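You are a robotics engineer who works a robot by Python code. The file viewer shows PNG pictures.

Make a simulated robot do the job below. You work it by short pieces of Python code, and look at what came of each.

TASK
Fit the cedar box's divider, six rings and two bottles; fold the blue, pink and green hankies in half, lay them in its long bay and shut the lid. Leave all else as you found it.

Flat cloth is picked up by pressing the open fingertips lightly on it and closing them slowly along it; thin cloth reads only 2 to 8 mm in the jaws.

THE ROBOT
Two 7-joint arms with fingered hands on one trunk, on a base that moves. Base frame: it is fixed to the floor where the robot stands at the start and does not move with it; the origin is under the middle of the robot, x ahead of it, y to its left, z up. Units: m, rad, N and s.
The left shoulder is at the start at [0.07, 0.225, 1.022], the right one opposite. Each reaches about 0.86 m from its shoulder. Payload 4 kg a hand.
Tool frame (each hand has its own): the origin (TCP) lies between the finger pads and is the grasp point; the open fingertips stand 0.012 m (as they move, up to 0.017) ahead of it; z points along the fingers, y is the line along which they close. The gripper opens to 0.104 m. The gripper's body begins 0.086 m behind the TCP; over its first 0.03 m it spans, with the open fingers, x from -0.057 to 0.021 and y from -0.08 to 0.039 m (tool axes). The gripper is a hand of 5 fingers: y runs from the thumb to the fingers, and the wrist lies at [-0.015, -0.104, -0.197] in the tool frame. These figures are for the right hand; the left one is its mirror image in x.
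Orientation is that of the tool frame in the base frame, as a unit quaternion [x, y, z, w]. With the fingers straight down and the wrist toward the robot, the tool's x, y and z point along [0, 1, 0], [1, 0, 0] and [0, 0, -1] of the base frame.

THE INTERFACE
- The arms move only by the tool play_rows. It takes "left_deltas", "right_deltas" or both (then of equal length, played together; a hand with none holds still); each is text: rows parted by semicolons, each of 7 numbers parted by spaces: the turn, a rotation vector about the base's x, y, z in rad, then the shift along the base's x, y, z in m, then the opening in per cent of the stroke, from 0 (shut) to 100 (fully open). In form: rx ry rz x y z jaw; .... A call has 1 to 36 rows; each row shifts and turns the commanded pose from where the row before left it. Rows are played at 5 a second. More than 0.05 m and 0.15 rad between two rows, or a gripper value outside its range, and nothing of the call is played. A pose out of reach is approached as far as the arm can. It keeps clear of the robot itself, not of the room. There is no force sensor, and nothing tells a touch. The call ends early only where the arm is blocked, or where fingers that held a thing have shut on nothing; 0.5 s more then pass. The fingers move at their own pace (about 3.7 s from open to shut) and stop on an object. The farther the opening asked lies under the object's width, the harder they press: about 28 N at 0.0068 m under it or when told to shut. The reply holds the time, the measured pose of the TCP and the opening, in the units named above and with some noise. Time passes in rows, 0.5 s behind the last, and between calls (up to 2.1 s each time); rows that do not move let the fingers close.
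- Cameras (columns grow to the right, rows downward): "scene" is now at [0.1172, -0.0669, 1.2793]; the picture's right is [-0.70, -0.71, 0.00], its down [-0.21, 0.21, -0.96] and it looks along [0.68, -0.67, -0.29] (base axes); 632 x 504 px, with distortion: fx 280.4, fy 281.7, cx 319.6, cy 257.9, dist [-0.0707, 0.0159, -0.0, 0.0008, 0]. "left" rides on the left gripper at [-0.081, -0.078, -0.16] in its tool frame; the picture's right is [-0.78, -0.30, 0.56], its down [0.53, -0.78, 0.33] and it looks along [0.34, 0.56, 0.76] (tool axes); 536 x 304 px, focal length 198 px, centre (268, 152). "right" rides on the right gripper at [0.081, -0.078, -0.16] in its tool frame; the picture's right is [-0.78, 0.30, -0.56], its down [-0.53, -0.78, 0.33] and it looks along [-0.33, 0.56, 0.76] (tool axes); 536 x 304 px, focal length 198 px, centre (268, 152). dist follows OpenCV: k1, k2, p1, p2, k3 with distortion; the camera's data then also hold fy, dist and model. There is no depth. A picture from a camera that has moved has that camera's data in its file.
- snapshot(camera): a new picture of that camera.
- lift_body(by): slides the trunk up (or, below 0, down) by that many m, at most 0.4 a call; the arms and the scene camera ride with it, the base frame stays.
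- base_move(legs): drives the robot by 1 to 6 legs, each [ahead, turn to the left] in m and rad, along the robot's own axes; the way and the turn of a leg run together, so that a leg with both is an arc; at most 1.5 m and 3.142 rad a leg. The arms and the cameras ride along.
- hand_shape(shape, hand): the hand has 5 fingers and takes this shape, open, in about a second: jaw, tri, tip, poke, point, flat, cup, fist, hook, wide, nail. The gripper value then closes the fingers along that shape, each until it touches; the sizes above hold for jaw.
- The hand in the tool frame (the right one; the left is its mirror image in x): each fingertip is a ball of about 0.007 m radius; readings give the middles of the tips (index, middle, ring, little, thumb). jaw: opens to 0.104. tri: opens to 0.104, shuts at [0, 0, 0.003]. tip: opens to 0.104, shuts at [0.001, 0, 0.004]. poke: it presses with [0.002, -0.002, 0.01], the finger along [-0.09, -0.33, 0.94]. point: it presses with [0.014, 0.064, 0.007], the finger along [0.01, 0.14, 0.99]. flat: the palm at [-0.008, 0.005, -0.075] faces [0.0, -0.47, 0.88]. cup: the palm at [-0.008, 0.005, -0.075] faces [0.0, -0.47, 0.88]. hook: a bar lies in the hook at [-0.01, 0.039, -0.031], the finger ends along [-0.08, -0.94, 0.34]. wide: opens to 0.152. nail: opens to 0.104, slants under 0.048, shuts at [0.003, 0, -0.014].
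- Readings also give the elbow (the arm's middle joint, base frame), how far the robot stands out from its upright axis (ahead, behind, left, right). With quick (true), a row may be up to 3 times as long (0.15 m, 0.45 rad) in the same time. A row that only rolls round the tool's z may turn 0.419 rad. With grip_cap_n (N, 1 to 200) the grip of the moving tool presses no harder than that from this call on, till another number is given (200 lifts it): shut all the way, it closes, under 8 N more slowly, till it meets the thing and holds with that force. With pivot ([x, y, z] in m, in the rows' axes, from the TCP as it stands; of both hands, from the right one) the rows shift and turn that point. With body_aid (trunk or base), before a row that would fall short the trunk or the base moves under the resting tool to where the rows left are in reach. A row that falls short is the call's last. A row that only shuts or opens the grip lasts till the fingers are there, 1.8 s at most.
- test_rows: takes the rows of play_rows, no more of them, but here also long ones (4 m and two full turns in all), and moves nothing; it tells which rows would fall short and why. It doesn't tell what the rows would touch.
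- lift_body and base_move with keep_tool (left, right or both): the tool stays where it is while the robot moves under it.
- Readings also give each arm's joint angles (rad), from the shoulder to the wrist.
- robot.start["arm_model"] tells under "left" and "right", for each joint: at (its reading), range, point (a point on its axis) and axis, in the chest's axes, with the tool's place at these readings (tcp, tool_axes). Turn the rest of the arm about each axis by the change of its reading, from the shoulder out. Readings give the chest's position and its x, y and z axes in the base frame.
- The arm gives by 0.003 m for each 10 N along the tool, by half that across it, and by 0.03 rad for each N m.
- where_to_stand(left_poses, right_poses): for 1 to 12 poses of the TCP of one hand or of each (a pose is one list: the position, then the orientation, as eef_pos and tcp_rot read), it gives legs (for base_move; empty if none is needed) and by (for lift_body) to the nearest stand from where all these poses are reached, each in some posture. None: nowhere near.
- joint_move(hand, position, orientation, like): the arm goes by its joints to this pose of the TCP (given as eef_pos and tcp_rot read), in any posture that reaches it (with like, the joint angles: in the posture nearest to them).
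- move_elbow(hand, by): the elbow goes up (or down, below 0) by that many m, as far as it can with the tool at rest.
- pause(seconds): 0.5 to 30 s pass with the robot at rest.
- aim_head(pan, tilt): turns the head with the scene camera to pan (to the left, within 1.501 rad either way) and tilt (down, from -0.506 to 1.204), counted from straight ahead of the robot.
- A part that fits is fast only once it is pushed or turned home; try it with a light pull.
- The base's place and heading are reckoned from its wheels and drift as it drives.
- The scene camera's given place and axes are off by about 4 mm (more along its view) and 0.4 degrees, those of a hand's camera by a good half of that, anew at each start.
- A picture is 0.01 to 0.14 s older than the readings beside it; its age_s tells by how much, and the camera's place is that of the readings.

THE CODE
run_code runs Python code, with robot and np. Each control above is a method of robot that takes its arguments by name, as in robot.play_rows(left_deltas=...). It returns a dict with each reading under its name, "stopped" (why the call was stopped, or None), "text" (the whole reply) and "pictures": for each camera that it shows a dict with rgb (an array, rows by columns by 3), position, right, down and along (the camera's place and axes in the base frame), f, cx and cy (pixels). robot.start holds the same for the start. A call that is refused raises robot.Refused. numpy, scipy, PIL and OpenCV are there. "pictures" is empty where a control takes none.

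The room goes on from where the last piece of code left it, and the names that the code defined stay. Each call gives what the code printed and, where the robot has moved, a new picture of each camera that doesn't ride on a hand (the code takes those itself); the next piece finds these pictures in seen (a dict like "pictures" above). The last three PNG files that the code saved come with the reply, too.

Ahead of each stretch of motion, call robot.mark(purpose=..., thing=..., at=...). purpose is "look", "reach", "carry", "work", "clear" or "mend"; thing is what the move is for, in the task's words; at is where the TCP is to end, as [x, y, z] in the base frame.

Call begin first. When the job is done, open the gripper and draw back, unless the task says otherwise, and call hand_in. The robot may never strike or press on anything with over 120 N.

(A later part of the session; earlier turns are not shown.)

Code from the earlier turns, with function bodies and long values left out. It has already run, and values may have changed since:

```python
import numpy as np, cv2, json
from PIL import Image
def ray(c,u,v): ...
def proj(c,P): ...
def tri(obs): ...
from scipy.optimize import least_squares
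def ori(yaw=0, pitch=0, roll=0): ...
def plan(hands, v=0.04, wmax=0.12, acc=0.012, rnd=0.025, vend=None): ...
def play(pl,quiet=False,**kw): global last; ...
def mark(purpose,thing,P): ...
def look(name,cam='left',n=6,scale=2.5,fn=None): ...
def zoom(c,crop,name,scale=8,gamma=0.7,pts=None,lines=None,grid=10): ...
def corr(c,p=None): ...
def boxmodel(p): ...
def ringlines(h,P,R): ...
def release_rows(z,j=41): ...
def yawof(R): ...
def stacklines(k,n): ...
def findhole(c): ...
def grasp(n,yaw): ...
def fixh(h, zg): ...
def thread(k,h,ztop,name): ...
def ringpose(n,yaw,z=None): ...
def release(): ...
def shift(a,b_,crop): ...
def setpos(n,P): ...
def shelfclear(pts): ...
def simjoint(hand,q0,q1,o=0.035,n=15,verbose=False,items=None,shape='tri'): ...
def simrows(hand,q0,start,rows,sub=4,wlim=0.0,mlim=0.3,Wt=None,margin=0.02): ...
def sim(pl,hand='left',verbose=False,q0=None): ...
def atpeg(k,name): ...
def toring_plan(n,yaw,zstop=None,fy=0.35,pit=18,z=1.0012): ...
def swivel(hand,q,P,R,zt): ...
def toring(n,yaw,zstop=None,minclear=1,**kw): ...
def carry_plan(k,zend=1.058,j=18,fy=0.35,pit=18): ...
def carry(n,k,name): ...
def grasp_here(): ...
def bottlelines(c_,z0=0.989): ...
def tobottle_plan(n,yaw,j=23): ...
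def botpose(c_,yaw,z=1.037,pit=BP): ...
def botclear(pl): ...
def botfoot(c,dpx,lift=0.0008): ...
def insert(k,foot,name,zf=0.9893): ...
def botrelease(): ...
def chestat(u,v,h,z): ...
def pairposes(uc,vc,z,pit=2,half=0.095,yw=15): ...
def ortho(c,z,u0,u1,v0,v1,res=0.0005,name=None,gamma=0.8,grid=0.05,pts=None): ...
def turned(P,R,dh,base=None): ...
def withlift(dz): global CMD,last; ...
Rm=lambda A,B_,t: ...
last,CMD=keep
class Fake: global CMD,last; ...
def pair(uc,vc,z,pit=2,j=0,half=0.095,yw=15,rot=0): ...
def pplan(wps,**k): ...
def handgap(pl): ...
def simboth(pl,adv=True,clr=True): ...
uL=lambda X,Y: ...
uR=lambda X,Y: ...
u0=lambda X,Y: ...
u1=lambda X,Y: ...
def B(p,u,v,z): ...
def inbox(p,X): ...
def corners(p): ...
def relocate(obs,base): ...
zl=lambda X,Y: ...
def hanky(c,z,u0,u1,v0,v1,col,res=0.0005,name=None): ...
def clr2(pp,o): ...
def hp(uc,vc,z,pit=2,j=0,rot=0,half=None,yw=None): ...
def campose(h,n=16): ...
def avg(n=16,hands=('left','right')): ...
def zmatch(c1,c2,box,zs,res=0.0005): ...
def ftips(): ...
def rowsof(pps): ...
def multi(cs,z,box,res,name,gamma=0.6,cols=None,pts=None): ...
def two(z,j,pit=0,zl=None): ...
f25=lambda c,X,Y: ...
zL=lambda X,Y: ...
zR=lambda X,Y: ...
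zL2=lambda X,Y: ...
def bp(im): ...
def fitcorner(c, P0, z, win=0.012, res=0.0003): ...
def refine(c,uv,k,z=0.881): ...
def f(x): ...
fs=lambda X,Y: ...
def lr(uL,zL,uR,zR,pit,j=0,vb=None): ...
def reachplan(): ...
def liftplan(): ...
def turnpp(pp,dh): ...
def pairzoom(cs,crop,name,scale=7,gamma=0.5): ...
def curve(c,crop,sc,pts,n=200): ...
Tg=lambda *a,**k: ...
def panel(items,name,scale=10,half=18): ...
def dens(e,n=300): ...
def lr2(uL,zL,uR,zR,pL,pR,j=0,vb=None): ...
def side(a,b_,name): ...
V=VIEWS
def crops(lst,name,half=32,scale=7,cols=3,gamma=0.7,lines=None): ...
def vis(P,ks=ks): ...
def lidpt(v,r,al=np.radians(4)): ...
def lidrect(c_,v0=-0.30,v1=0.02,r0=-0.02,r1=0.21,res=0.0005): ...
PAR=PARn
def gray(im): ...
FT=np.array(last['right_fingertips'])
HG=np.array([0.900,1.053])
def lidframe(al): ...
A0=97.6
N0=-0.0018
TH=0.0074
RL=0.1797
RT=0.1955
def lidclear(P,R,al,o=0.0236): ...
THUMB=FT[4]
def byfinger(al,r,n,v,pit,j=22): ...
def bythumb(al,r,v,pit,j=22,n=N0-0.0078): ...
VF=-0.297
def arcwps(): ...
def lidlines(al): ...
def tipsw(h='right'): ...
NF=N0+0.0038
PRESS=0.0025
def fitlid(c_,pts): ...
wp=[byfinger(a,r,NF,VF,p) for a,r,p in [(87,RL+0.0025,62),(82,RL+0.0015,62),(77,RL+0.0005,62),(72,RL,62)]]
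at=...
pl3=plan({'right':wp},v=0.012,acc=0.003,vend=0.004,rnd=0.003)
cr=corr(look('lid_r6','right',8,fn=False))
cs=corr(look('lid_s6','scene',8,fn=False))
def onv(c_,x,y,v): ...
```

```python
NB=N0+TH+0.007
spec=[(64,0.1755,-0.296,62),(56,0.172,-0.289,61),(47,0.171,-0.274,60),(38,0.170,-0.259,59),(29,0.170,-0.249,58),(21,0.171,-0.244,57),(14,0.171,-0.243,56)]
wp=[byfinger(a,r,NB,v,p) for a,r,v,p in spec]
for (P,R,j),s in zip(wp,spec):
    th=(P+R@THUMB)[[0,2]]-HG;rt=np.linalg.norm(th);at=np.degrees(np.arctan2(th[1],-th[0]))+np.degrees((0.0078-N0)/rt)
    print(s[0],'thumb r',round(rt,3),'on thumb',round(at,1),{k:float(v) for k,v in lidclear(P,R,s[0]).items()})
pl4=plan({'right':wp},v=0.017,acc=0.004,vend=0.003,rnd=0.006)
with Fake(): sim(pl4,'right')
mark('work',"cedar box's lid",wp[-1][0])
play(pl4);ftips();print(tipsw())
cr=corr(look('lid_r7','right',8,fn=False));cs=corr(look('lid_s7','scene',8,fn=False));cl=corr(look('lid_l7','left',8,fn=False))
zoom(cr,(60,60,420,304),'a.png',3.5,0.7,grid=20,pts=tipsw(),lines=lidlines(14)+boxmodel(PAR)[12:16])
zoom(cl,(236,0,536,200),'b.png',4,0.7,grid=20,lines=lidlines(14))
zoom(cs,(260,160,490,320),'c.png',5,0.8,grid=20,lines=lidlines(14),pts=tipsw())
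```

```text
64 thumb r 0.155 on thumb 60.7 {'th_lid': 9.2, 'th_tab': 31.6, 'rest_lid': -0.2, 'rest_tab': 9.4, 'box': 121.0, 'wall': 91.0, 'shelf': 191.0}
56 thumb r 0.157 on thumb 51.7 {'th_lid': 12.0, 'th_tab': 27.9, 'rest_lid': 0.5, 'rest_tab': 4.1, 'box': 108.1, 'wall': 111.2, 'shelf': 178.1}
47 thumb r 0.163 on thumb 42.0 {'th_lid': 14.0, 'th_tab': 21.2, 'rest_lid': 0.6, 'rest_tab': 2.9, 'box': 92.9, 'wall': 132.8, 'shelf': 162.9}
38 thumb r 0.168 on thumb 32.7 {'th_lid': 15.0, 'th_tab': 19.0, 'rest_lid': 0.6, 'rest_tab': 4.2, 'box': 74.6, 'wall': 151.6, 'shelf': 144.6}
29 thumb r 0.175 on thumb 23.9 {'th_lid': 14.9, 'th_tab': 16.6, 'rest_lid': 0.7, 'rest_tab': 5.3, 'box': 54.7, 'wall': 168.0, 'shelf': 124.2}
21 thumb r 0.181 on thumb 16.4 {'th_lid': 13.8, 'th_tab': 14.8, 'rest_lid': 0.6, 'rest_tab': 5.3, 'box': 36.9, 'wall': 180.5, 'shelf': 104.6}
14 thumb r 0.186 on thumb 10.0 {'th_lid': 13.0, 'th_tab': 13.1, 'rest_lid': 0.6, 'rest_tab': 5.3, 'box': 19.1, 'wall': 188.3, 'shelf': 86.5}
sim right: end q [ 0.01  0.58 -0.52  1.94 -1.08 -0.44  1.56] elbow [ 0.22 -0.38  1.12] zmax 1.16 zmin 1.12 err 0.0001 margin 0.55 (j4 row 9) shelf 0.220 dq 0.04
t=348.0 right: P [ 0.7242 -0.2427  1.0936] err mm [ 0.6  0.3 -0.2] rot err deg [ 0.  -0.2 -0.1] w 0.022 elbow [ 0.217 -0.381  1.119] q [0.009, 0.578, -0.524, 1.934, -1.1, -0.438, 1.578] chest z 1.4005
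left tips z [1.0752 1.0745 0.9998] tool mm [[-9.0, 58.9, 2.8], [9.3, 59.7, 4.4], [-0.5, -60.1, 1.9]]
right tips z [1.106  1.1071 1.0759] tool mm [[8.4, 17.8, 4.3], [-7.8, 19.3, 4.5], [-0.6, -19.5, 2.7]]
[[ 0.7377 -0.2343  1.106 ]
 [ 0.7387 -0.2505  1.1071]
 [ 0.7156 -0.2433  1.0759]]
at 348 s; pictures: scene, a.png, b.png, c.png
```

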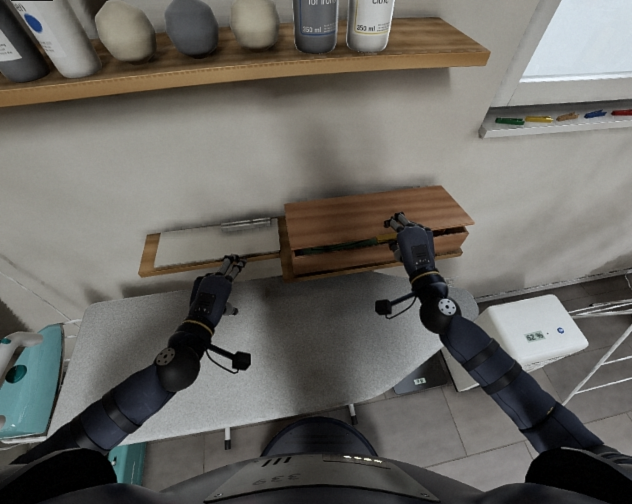

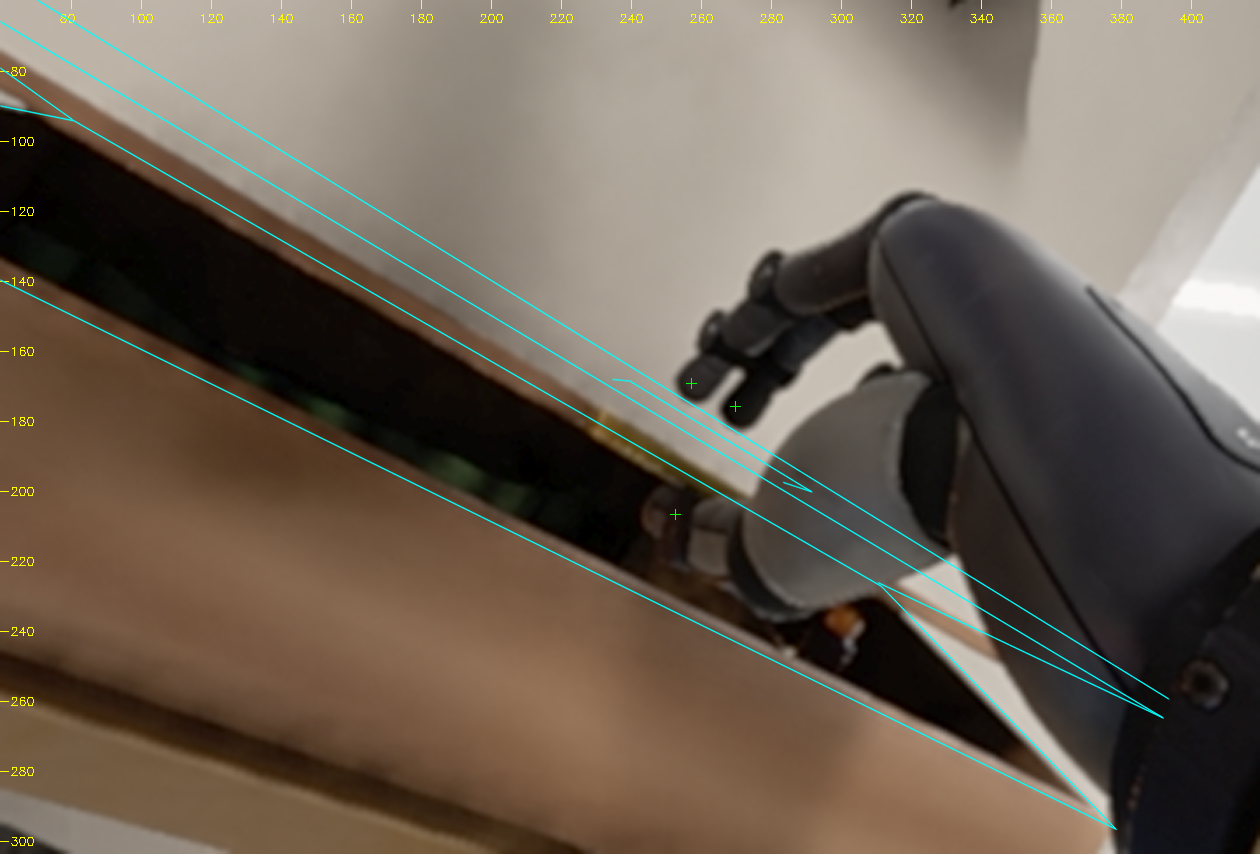

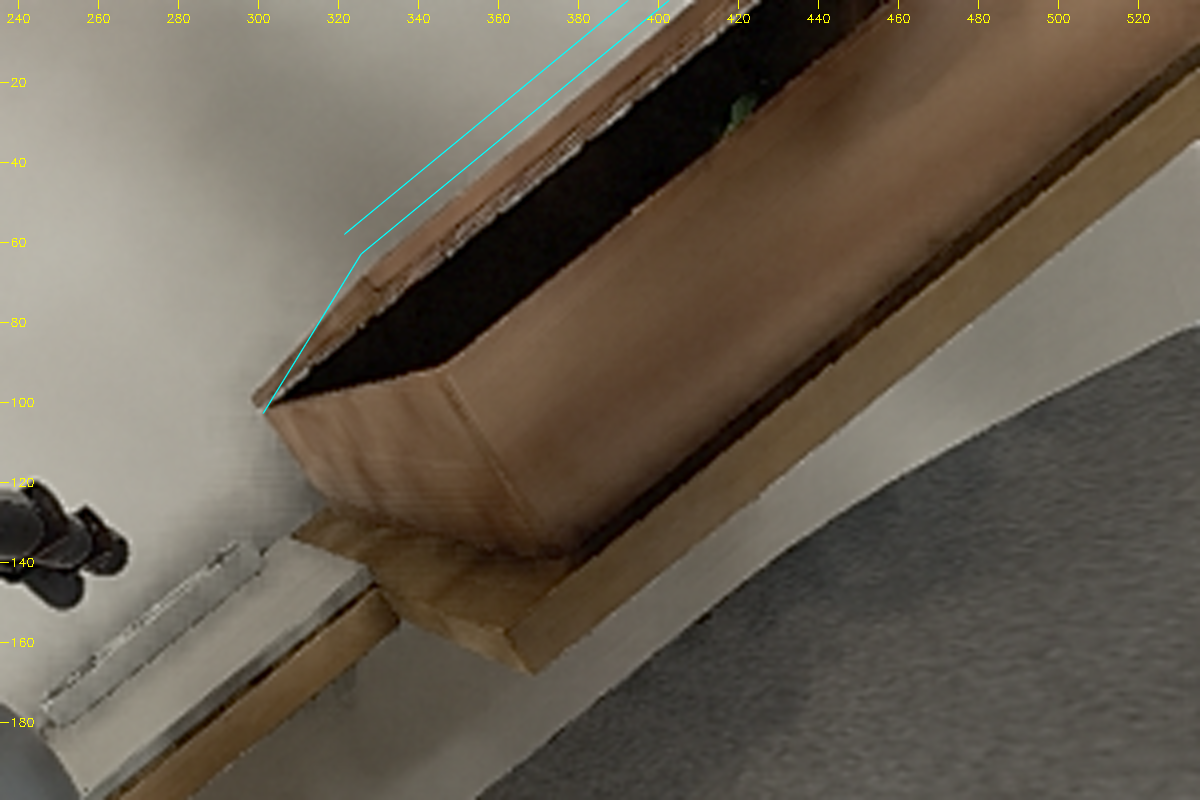

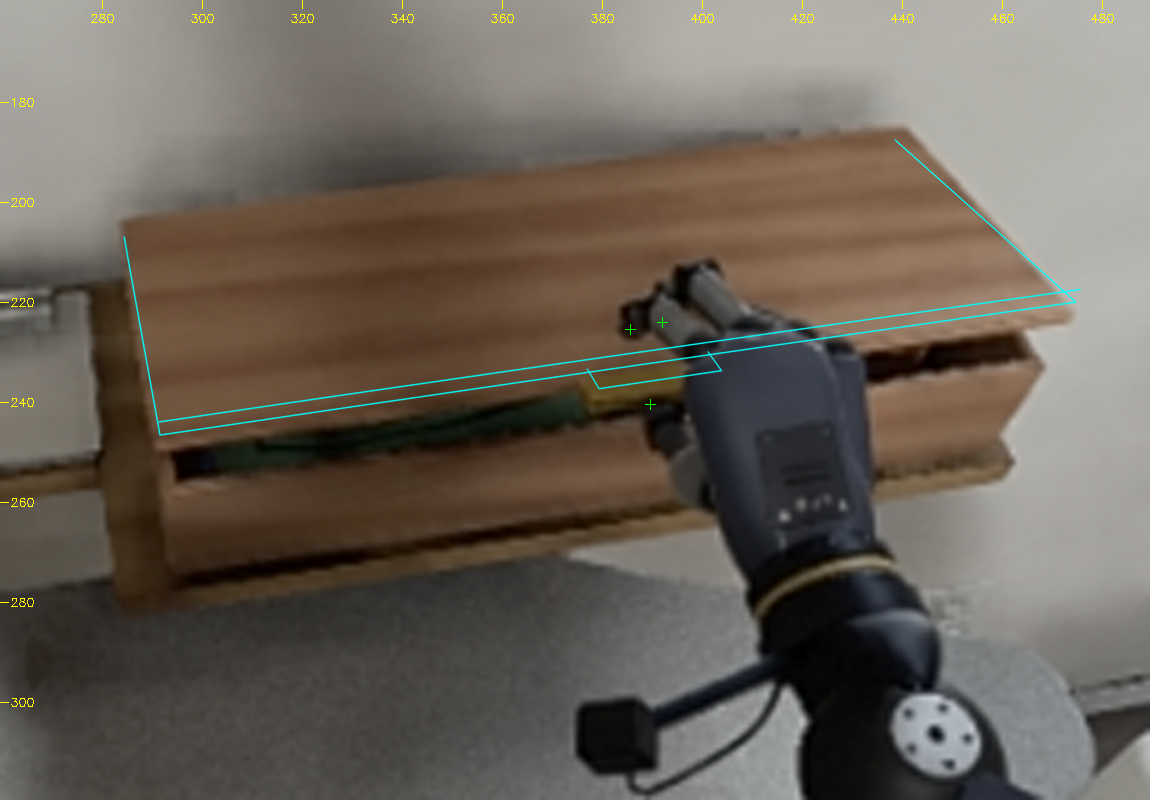

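```python
R56=ori(0,56)
def th_at(u,z): return (np.array([u,-0.243,z])-R56@[0,THUMB[1],THUMB[2]],R56,22)
wp=[th_at(0.7105,1.060),th_at(0.7088,1.046),th_at(0.7085,1.0335)]
for P,R,j in wp: print(P,(FT[:2]@R.T+P).round(4).tolist(),{k:float(v) for k,v in lidclear(P,R,0).items()})
pl5=plan({'right':wp},v=0.008,acc=0.003,vend=0.0012,rnd=0.004)
with Fake(): sim(pl5,'right')
mark('work',"cedar box's lid",wp[-1][0])
play(pl5);ftips();print(tipsw())
cr=corr(look('lid_r8','right',8,fn=False));cs=corr(look('lid_s8','scene',8,fn=False));cl=corr(look('lid_l8','left',8,fn=False))
zoom(cr,(60,60,420,304),'a.png',3.5,0.7,grid=20,pts=tipsw())
zoom(cl,(236,0,536,200),'b.png',4,0.7,grid=20)
zoom(cs,(260,160,490,320),'c.png',5,0.8,grid=20)
```

```text
[ 0.7188 -0.243   1.078 ] [[0.7322, -0.2342, 1.0909], [0.7324, -0.2518, 1.0907]] {'th_lid': 3.2, 'th_tab': -3.9, 'rest_lid': 25.8, 'rest_tab': 28.9, 'box': 6.9, 'wall': 193.1, 'shelf': 71.3}
[ 0.7171 -0.243   1.064 ] [[0.7305, -0.2342, 1.0769], [0.7307, -0.2518, 1.0767]] {'th_lid': 5.2, 'th_tab': -2.6, 'rest_lid': 11.8, 'rest_tab': 15.4, 'box': 4.2, 'wall': 194.8, 'shelf': 57.6}
[ 0.7168 -0.243   1.0515] [[0.7302, -0.2342, 1.0644], [0.7304, -0.2518, 1.0642]] {'th_lid': 13.0, 'th_tab': 9.7, 'rest_lid': -0.7, 'rest_tab': 5.6, 'box': 4.5, 'wall': 195.1, 'shelf': 45.2}
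sim right: end q [-0.06  0.5  -0.48  1.83 -1.42 -0.36  1.83] elbow [ 0.2  -0.36  1.11] zmax 1.12 zmin 1.11 err 0.0002 margin 0.58 (j4 row 0) shelf 0.360 dq 0.06
t=350.3 right: P [ 0.717  -0.2429  1.0524] err mm [0.2 0.1 0.9] rot err deg [ 0.1 -0.3 -0. ] w 0.0244 elbow [ 0.202 -0.357  1.107] q [-0.056, 0.504, -0.482, 1.826, -1.433, -0.368, 1.847] chest z 1.4007
left tips z [1.0754 1.0747 0.9998] tool mm [[-9.0, 58.9, 2.8], [9.3, 59.7, 4.4], [-0.5, -60.1, 1.9]]
right tips z [1.0663 1.0659 1.0346] tool mm [[7.3, 19.0, 3.5], [-7.8, 19.3, 4.5], [-0.3, -19.5, 2.9]]
[[ 0.7304 -0.2357  1.0663]
 [ 0.7314 -0.2508  1.0659]
 [ 0.7085 -0.2432  1.0346]]
at 350 s; pictures: scene, a.png, b.png, c.png
```

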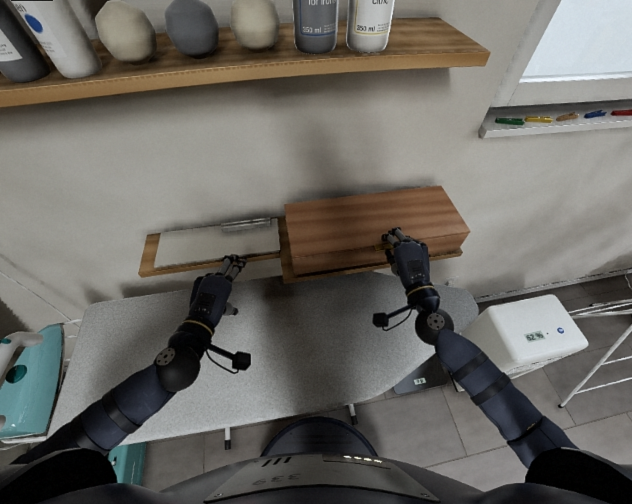

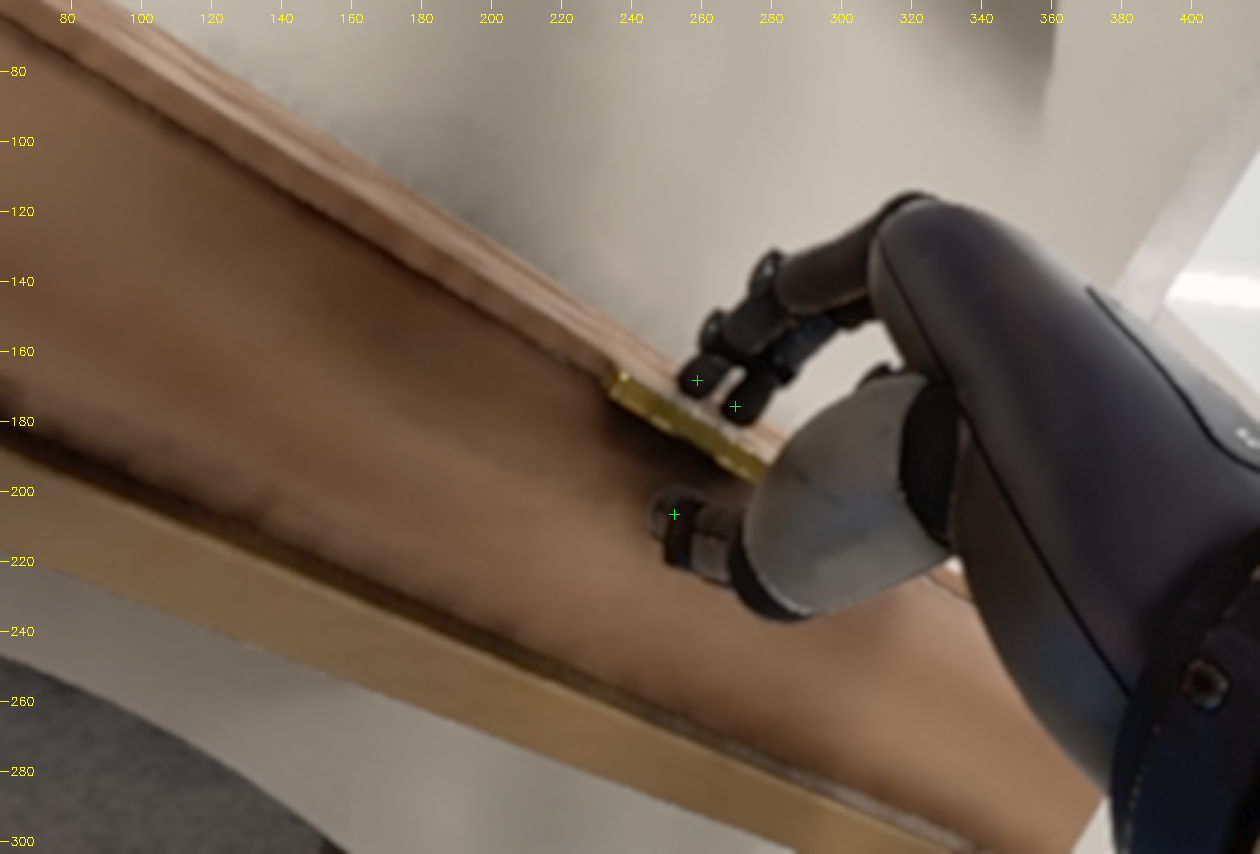

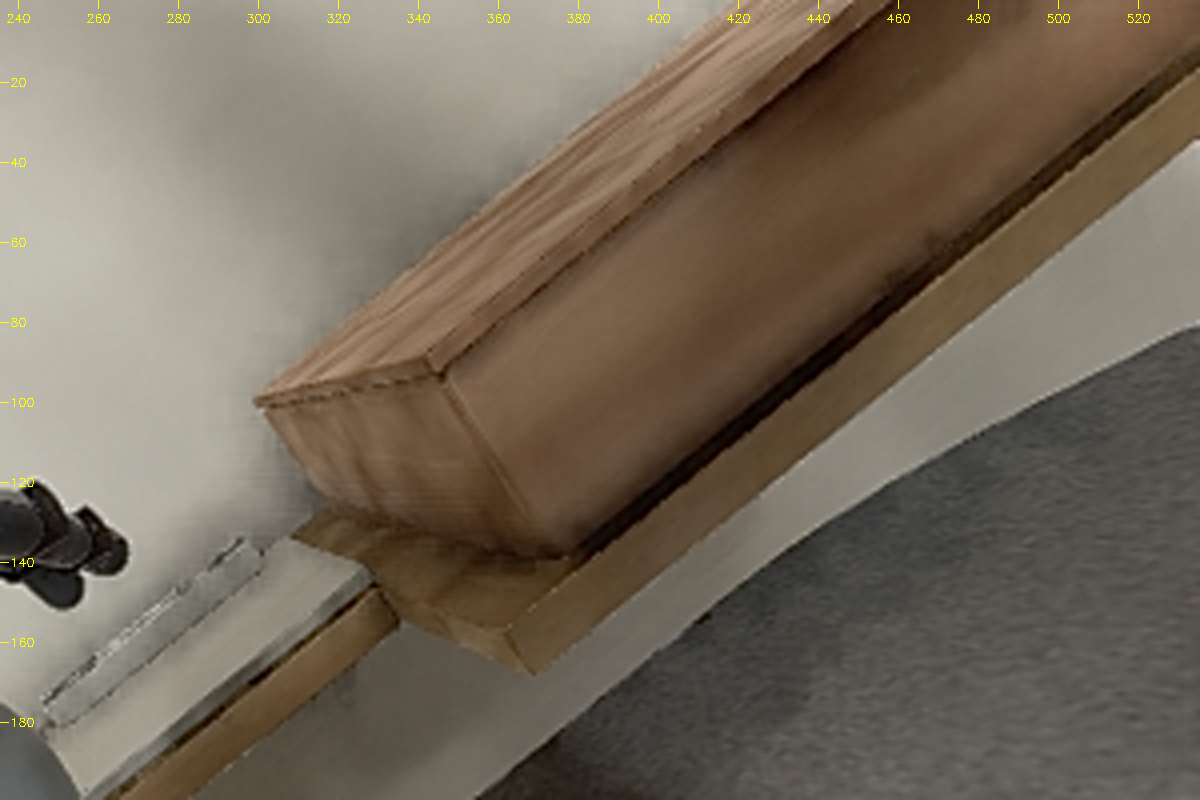

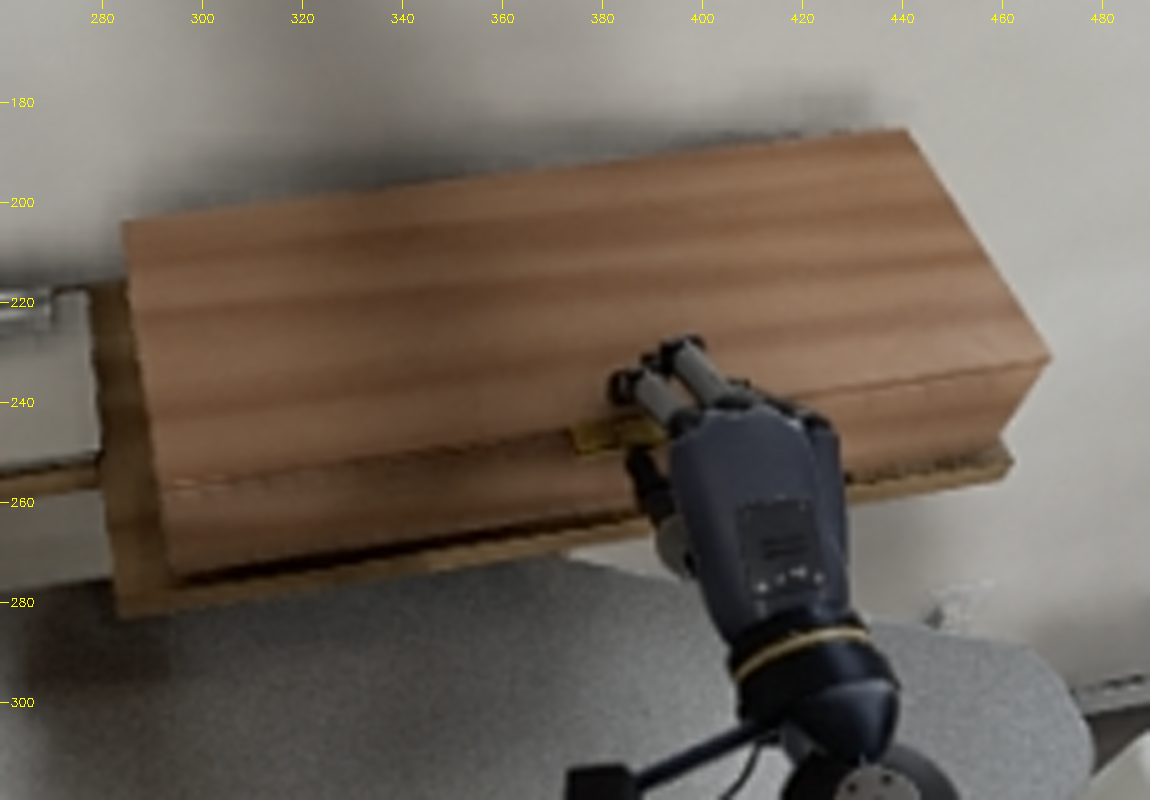

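```python
P0=CMD['right'][0]
wp=[(P0+[-0.006,0,0.004],R56,34),(P0+[-0.04,-0.002,0.006],ori(1,54),70),(np.array([0.60,-0.29,1.05]),ori(10,45),100)]
pl6=plan({'right':wp},v=0.014,acc=0.003,rnd=0.008)
pl6['right']=[(p,R,min(100,22+7*(i+1))) for i,(p,R,j) in enumerate(pl6['right'])]
with Fake(): sim(pl6,'right')
o_=0.024
for P,R,j in pl6['right']:
    o_=min(o_+0.0054,0.104);d=lidclear(P,R,0,o_);print(np.round(P,3),j,min(d.values()),min(d,key=d.get))
print(len(pl6['right']))
```

```text
sim right: end q [-0.44  0.88 -0.25  2.1  -1.3  -0.22  1.96] elbow [ 0.11 -0.44  1.2 ] zmax 1.20 zmin 1.11 err 0.0002 margin 0.42 (j4 row 12) shelf 0.394 dq 0.05
[ 0.714 -0.243  1.053] 29 3.5 rest_lid
[ 0.708 -0.243  1.055] 36 7.4 rest_lid
[ 0.699 -0.244  1.056] 43 10.8 rest_lid
[ 0.687 -0.244  1.057] 50 14.2 rest_tab
[ 0.674 -0.247  1.057] 57 17.5 rest_tab
[ 0.662 -0.254  1.056] 64 22.5 rest_tab
[ 0.65  -0.261  1.055] 71 29.1 rest_tab
[ 0.638 -0.268  1.054] 78 36.7 rest_tab
[ 0.626 -0.275  1.053] 85 45.4 rest_tab
[ 0.616 -0.281  1.052] 92 53.4 rest_tab
[ 0.608 -0.285  1.051] 99 59.3 rest_tab
[ 0.603 -0.288  1.05 ] 100 62.8 rest_tab
[ 0.6  -0.29  1.05] 100 64.1 rest_tab
13
at 350 s; pictures: none, as the robot has not moved
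```

```python
wp[-1]=(np.array([0.585,-0.29,1.035]),ori(10,42),100)
pl6=plan({'right':wp},v=0.015,acc=0.003,rnd=0.008)
pl6['right']=[(p,R,min(100,22+7*(i+1))) for i,(p,R,j) in enumerate(pl6['right'])]
with Fake(): sim(pl6,'right')
mark('clear',"cedar box's lid",wp[-1][0])
play(pl6)
cr=corr(look('end_r','right',8,fn=False));cs=corr(look('end_s','scene',8,fn=False));cl=corr(look('end_l','left',8,fn=False))
zoom(cr,(0,0,536,304),'a.png',2.5,0.7,grid=0)
zoom(cl,(0,0,536,304),'b.png',2.5,0.7,grid=0)
zoom(cs,(0,0,632,504),'c.png',2,0.8,grid=0)
```

```text
sim right: end q [-0.47  0.92 -0.27  2.1  -1.24 -0.25  1.92] elbow [ 0.11 -0.45  1.21] zmax 1.21 zmin 1.11 err 0.0002 margin 0.41 (j4 row 13) shelf 0.394 dq 0.05
t=353.6 right: P [ 0.5854 -0.2902  1.035 ] err mm [ 0.4 -0.2  0. ] rot err deg [ 0.1 -0.2  0. ] w 0.104 elbow [ 0.106 -0.447  1.208] q [-0.473, 0.911, -0.264, 2.101, -1.251, -0.234, 1.923] chest z 1.4006
at 354 s; pictures: scene, a.png, b.png, c.png
```

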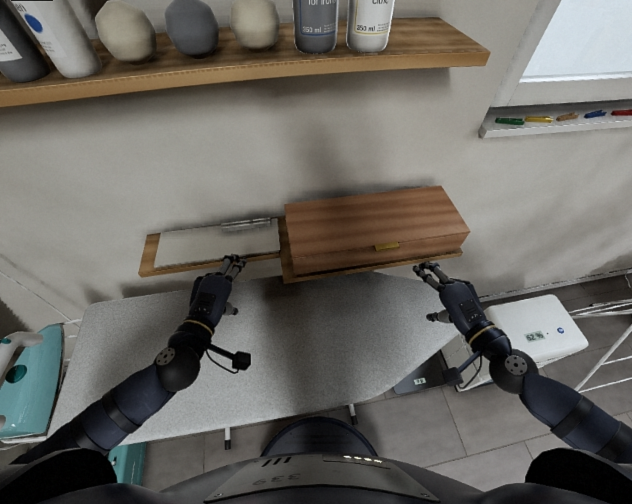

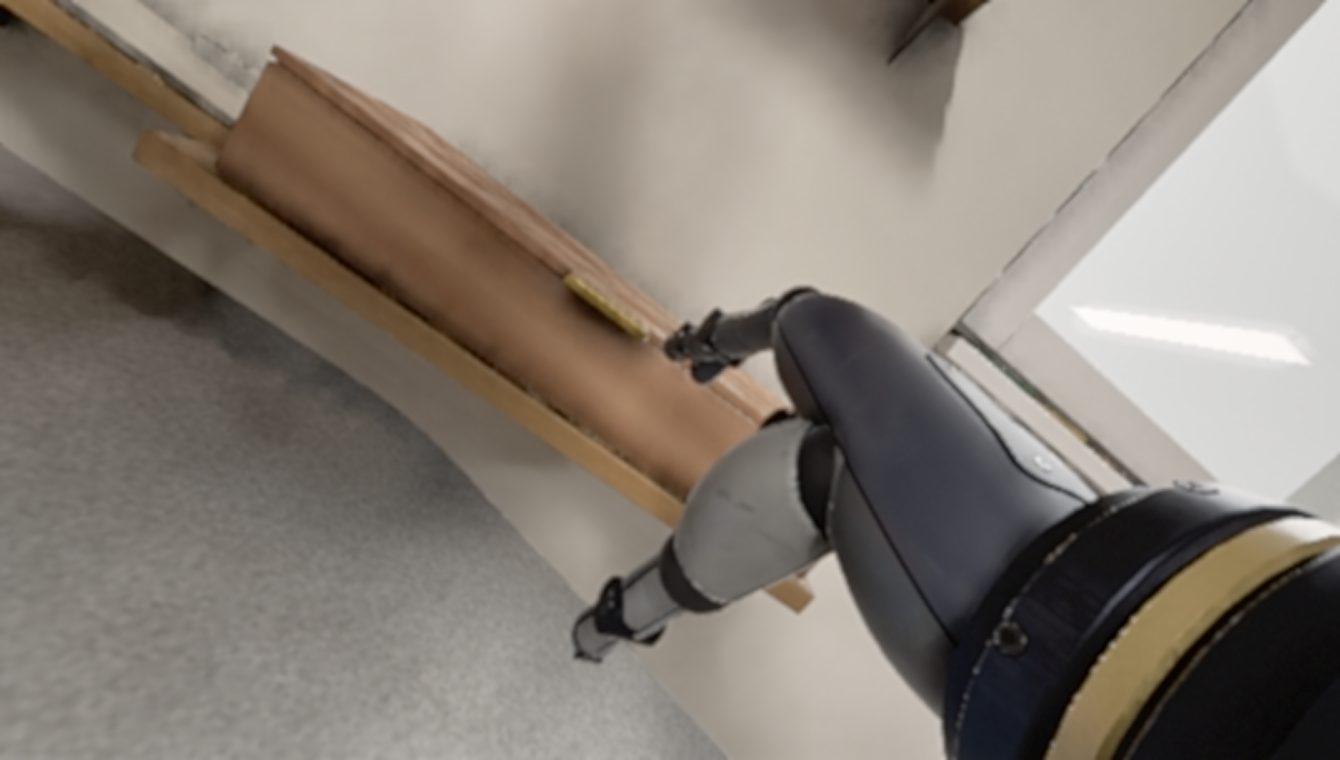

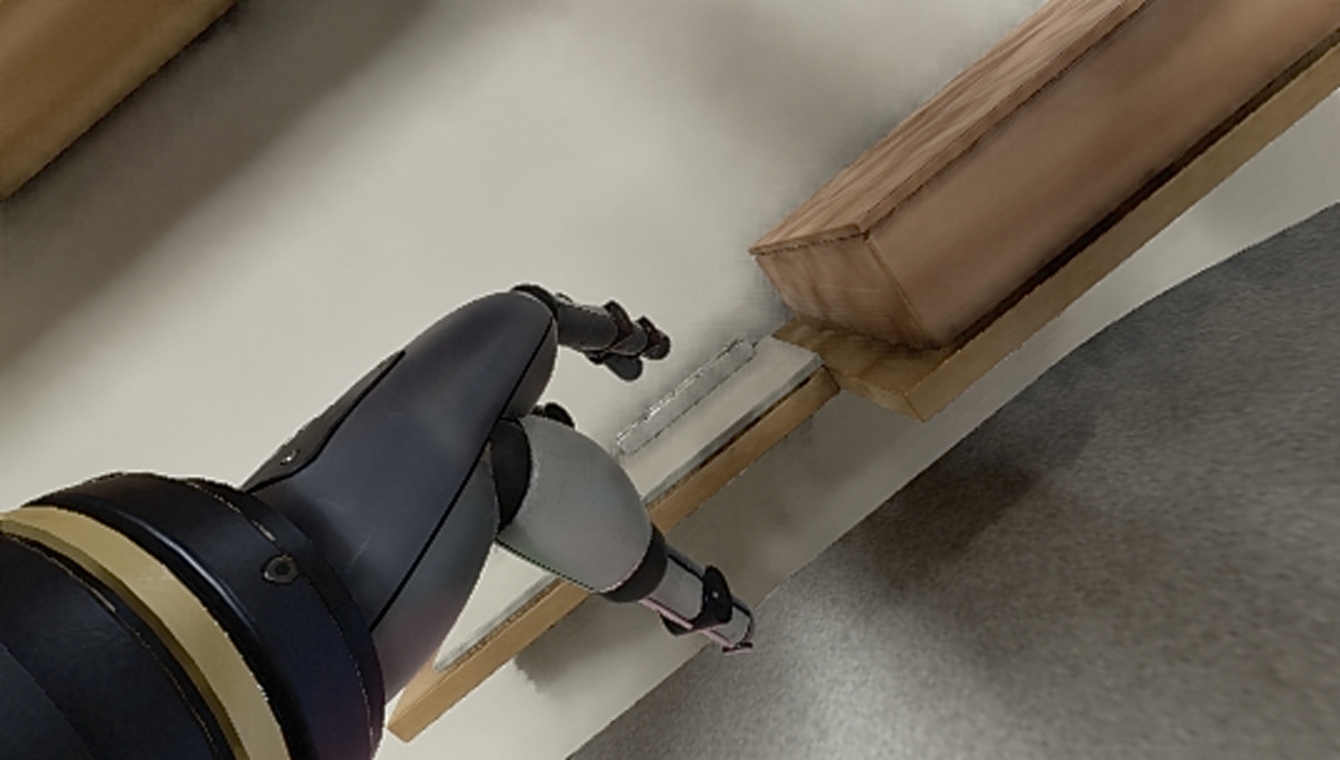

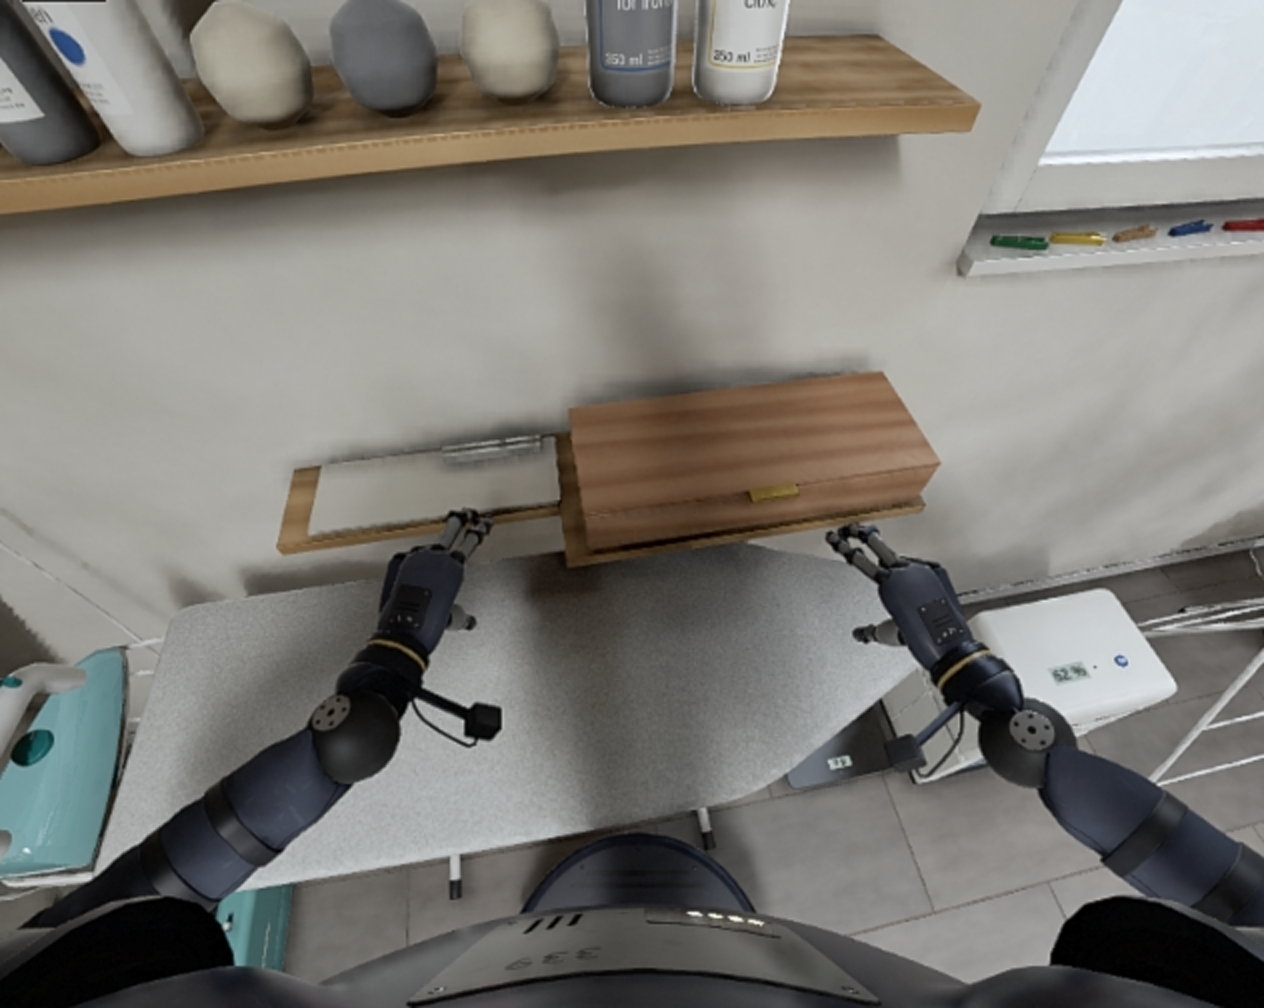

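```python
ims=[]
for k in ('lid_l8','end_l'):
    zoom(V[k],(290,50,400,130),'/tmp/_a.bmp',6,0.7,grid=20);ims.append(np.array(Image.open('/tmp/_a.bmp')))
Image.fromarray(np.hstack(ims)).save('a.png')
g=lambda k,y0,y1,x0,x1:cv2.cvtColor(V[k]['rgb'][y0:y1,x0:x1],cv2.COLOR_RGB2GRAY).astype(np.float32)
for nm,bx in (('lid',(40,100,325,405)),('shelf',(120,180,320,400))):
    Wp=np.eye(2,3,dtype=np.float32);cv2.findTransformECC(g('lid_l8',*bx),g('end_l',*bx),Wp,cv2.MOTION_TRANSLATION);print(nm,'shift px',Wp[:,2])
```

```text
lid shift px [0.1751 0.1461]
shelf shift px [-0.1348  0.0251]
at 354 s; pictures: a.png
```

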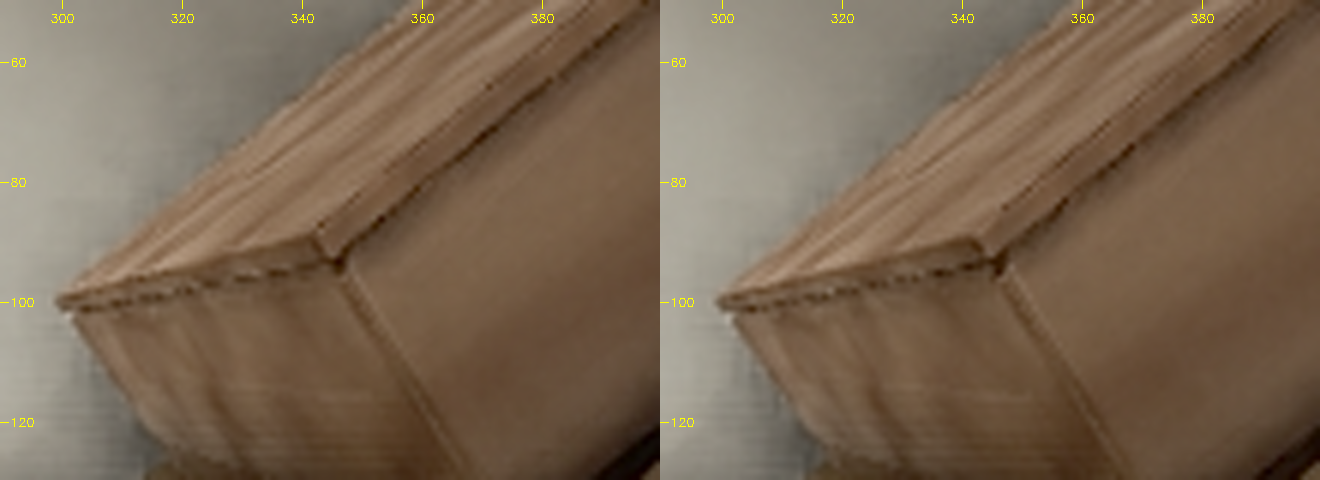

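Request:
hand_in()

```text
Handed in.
```

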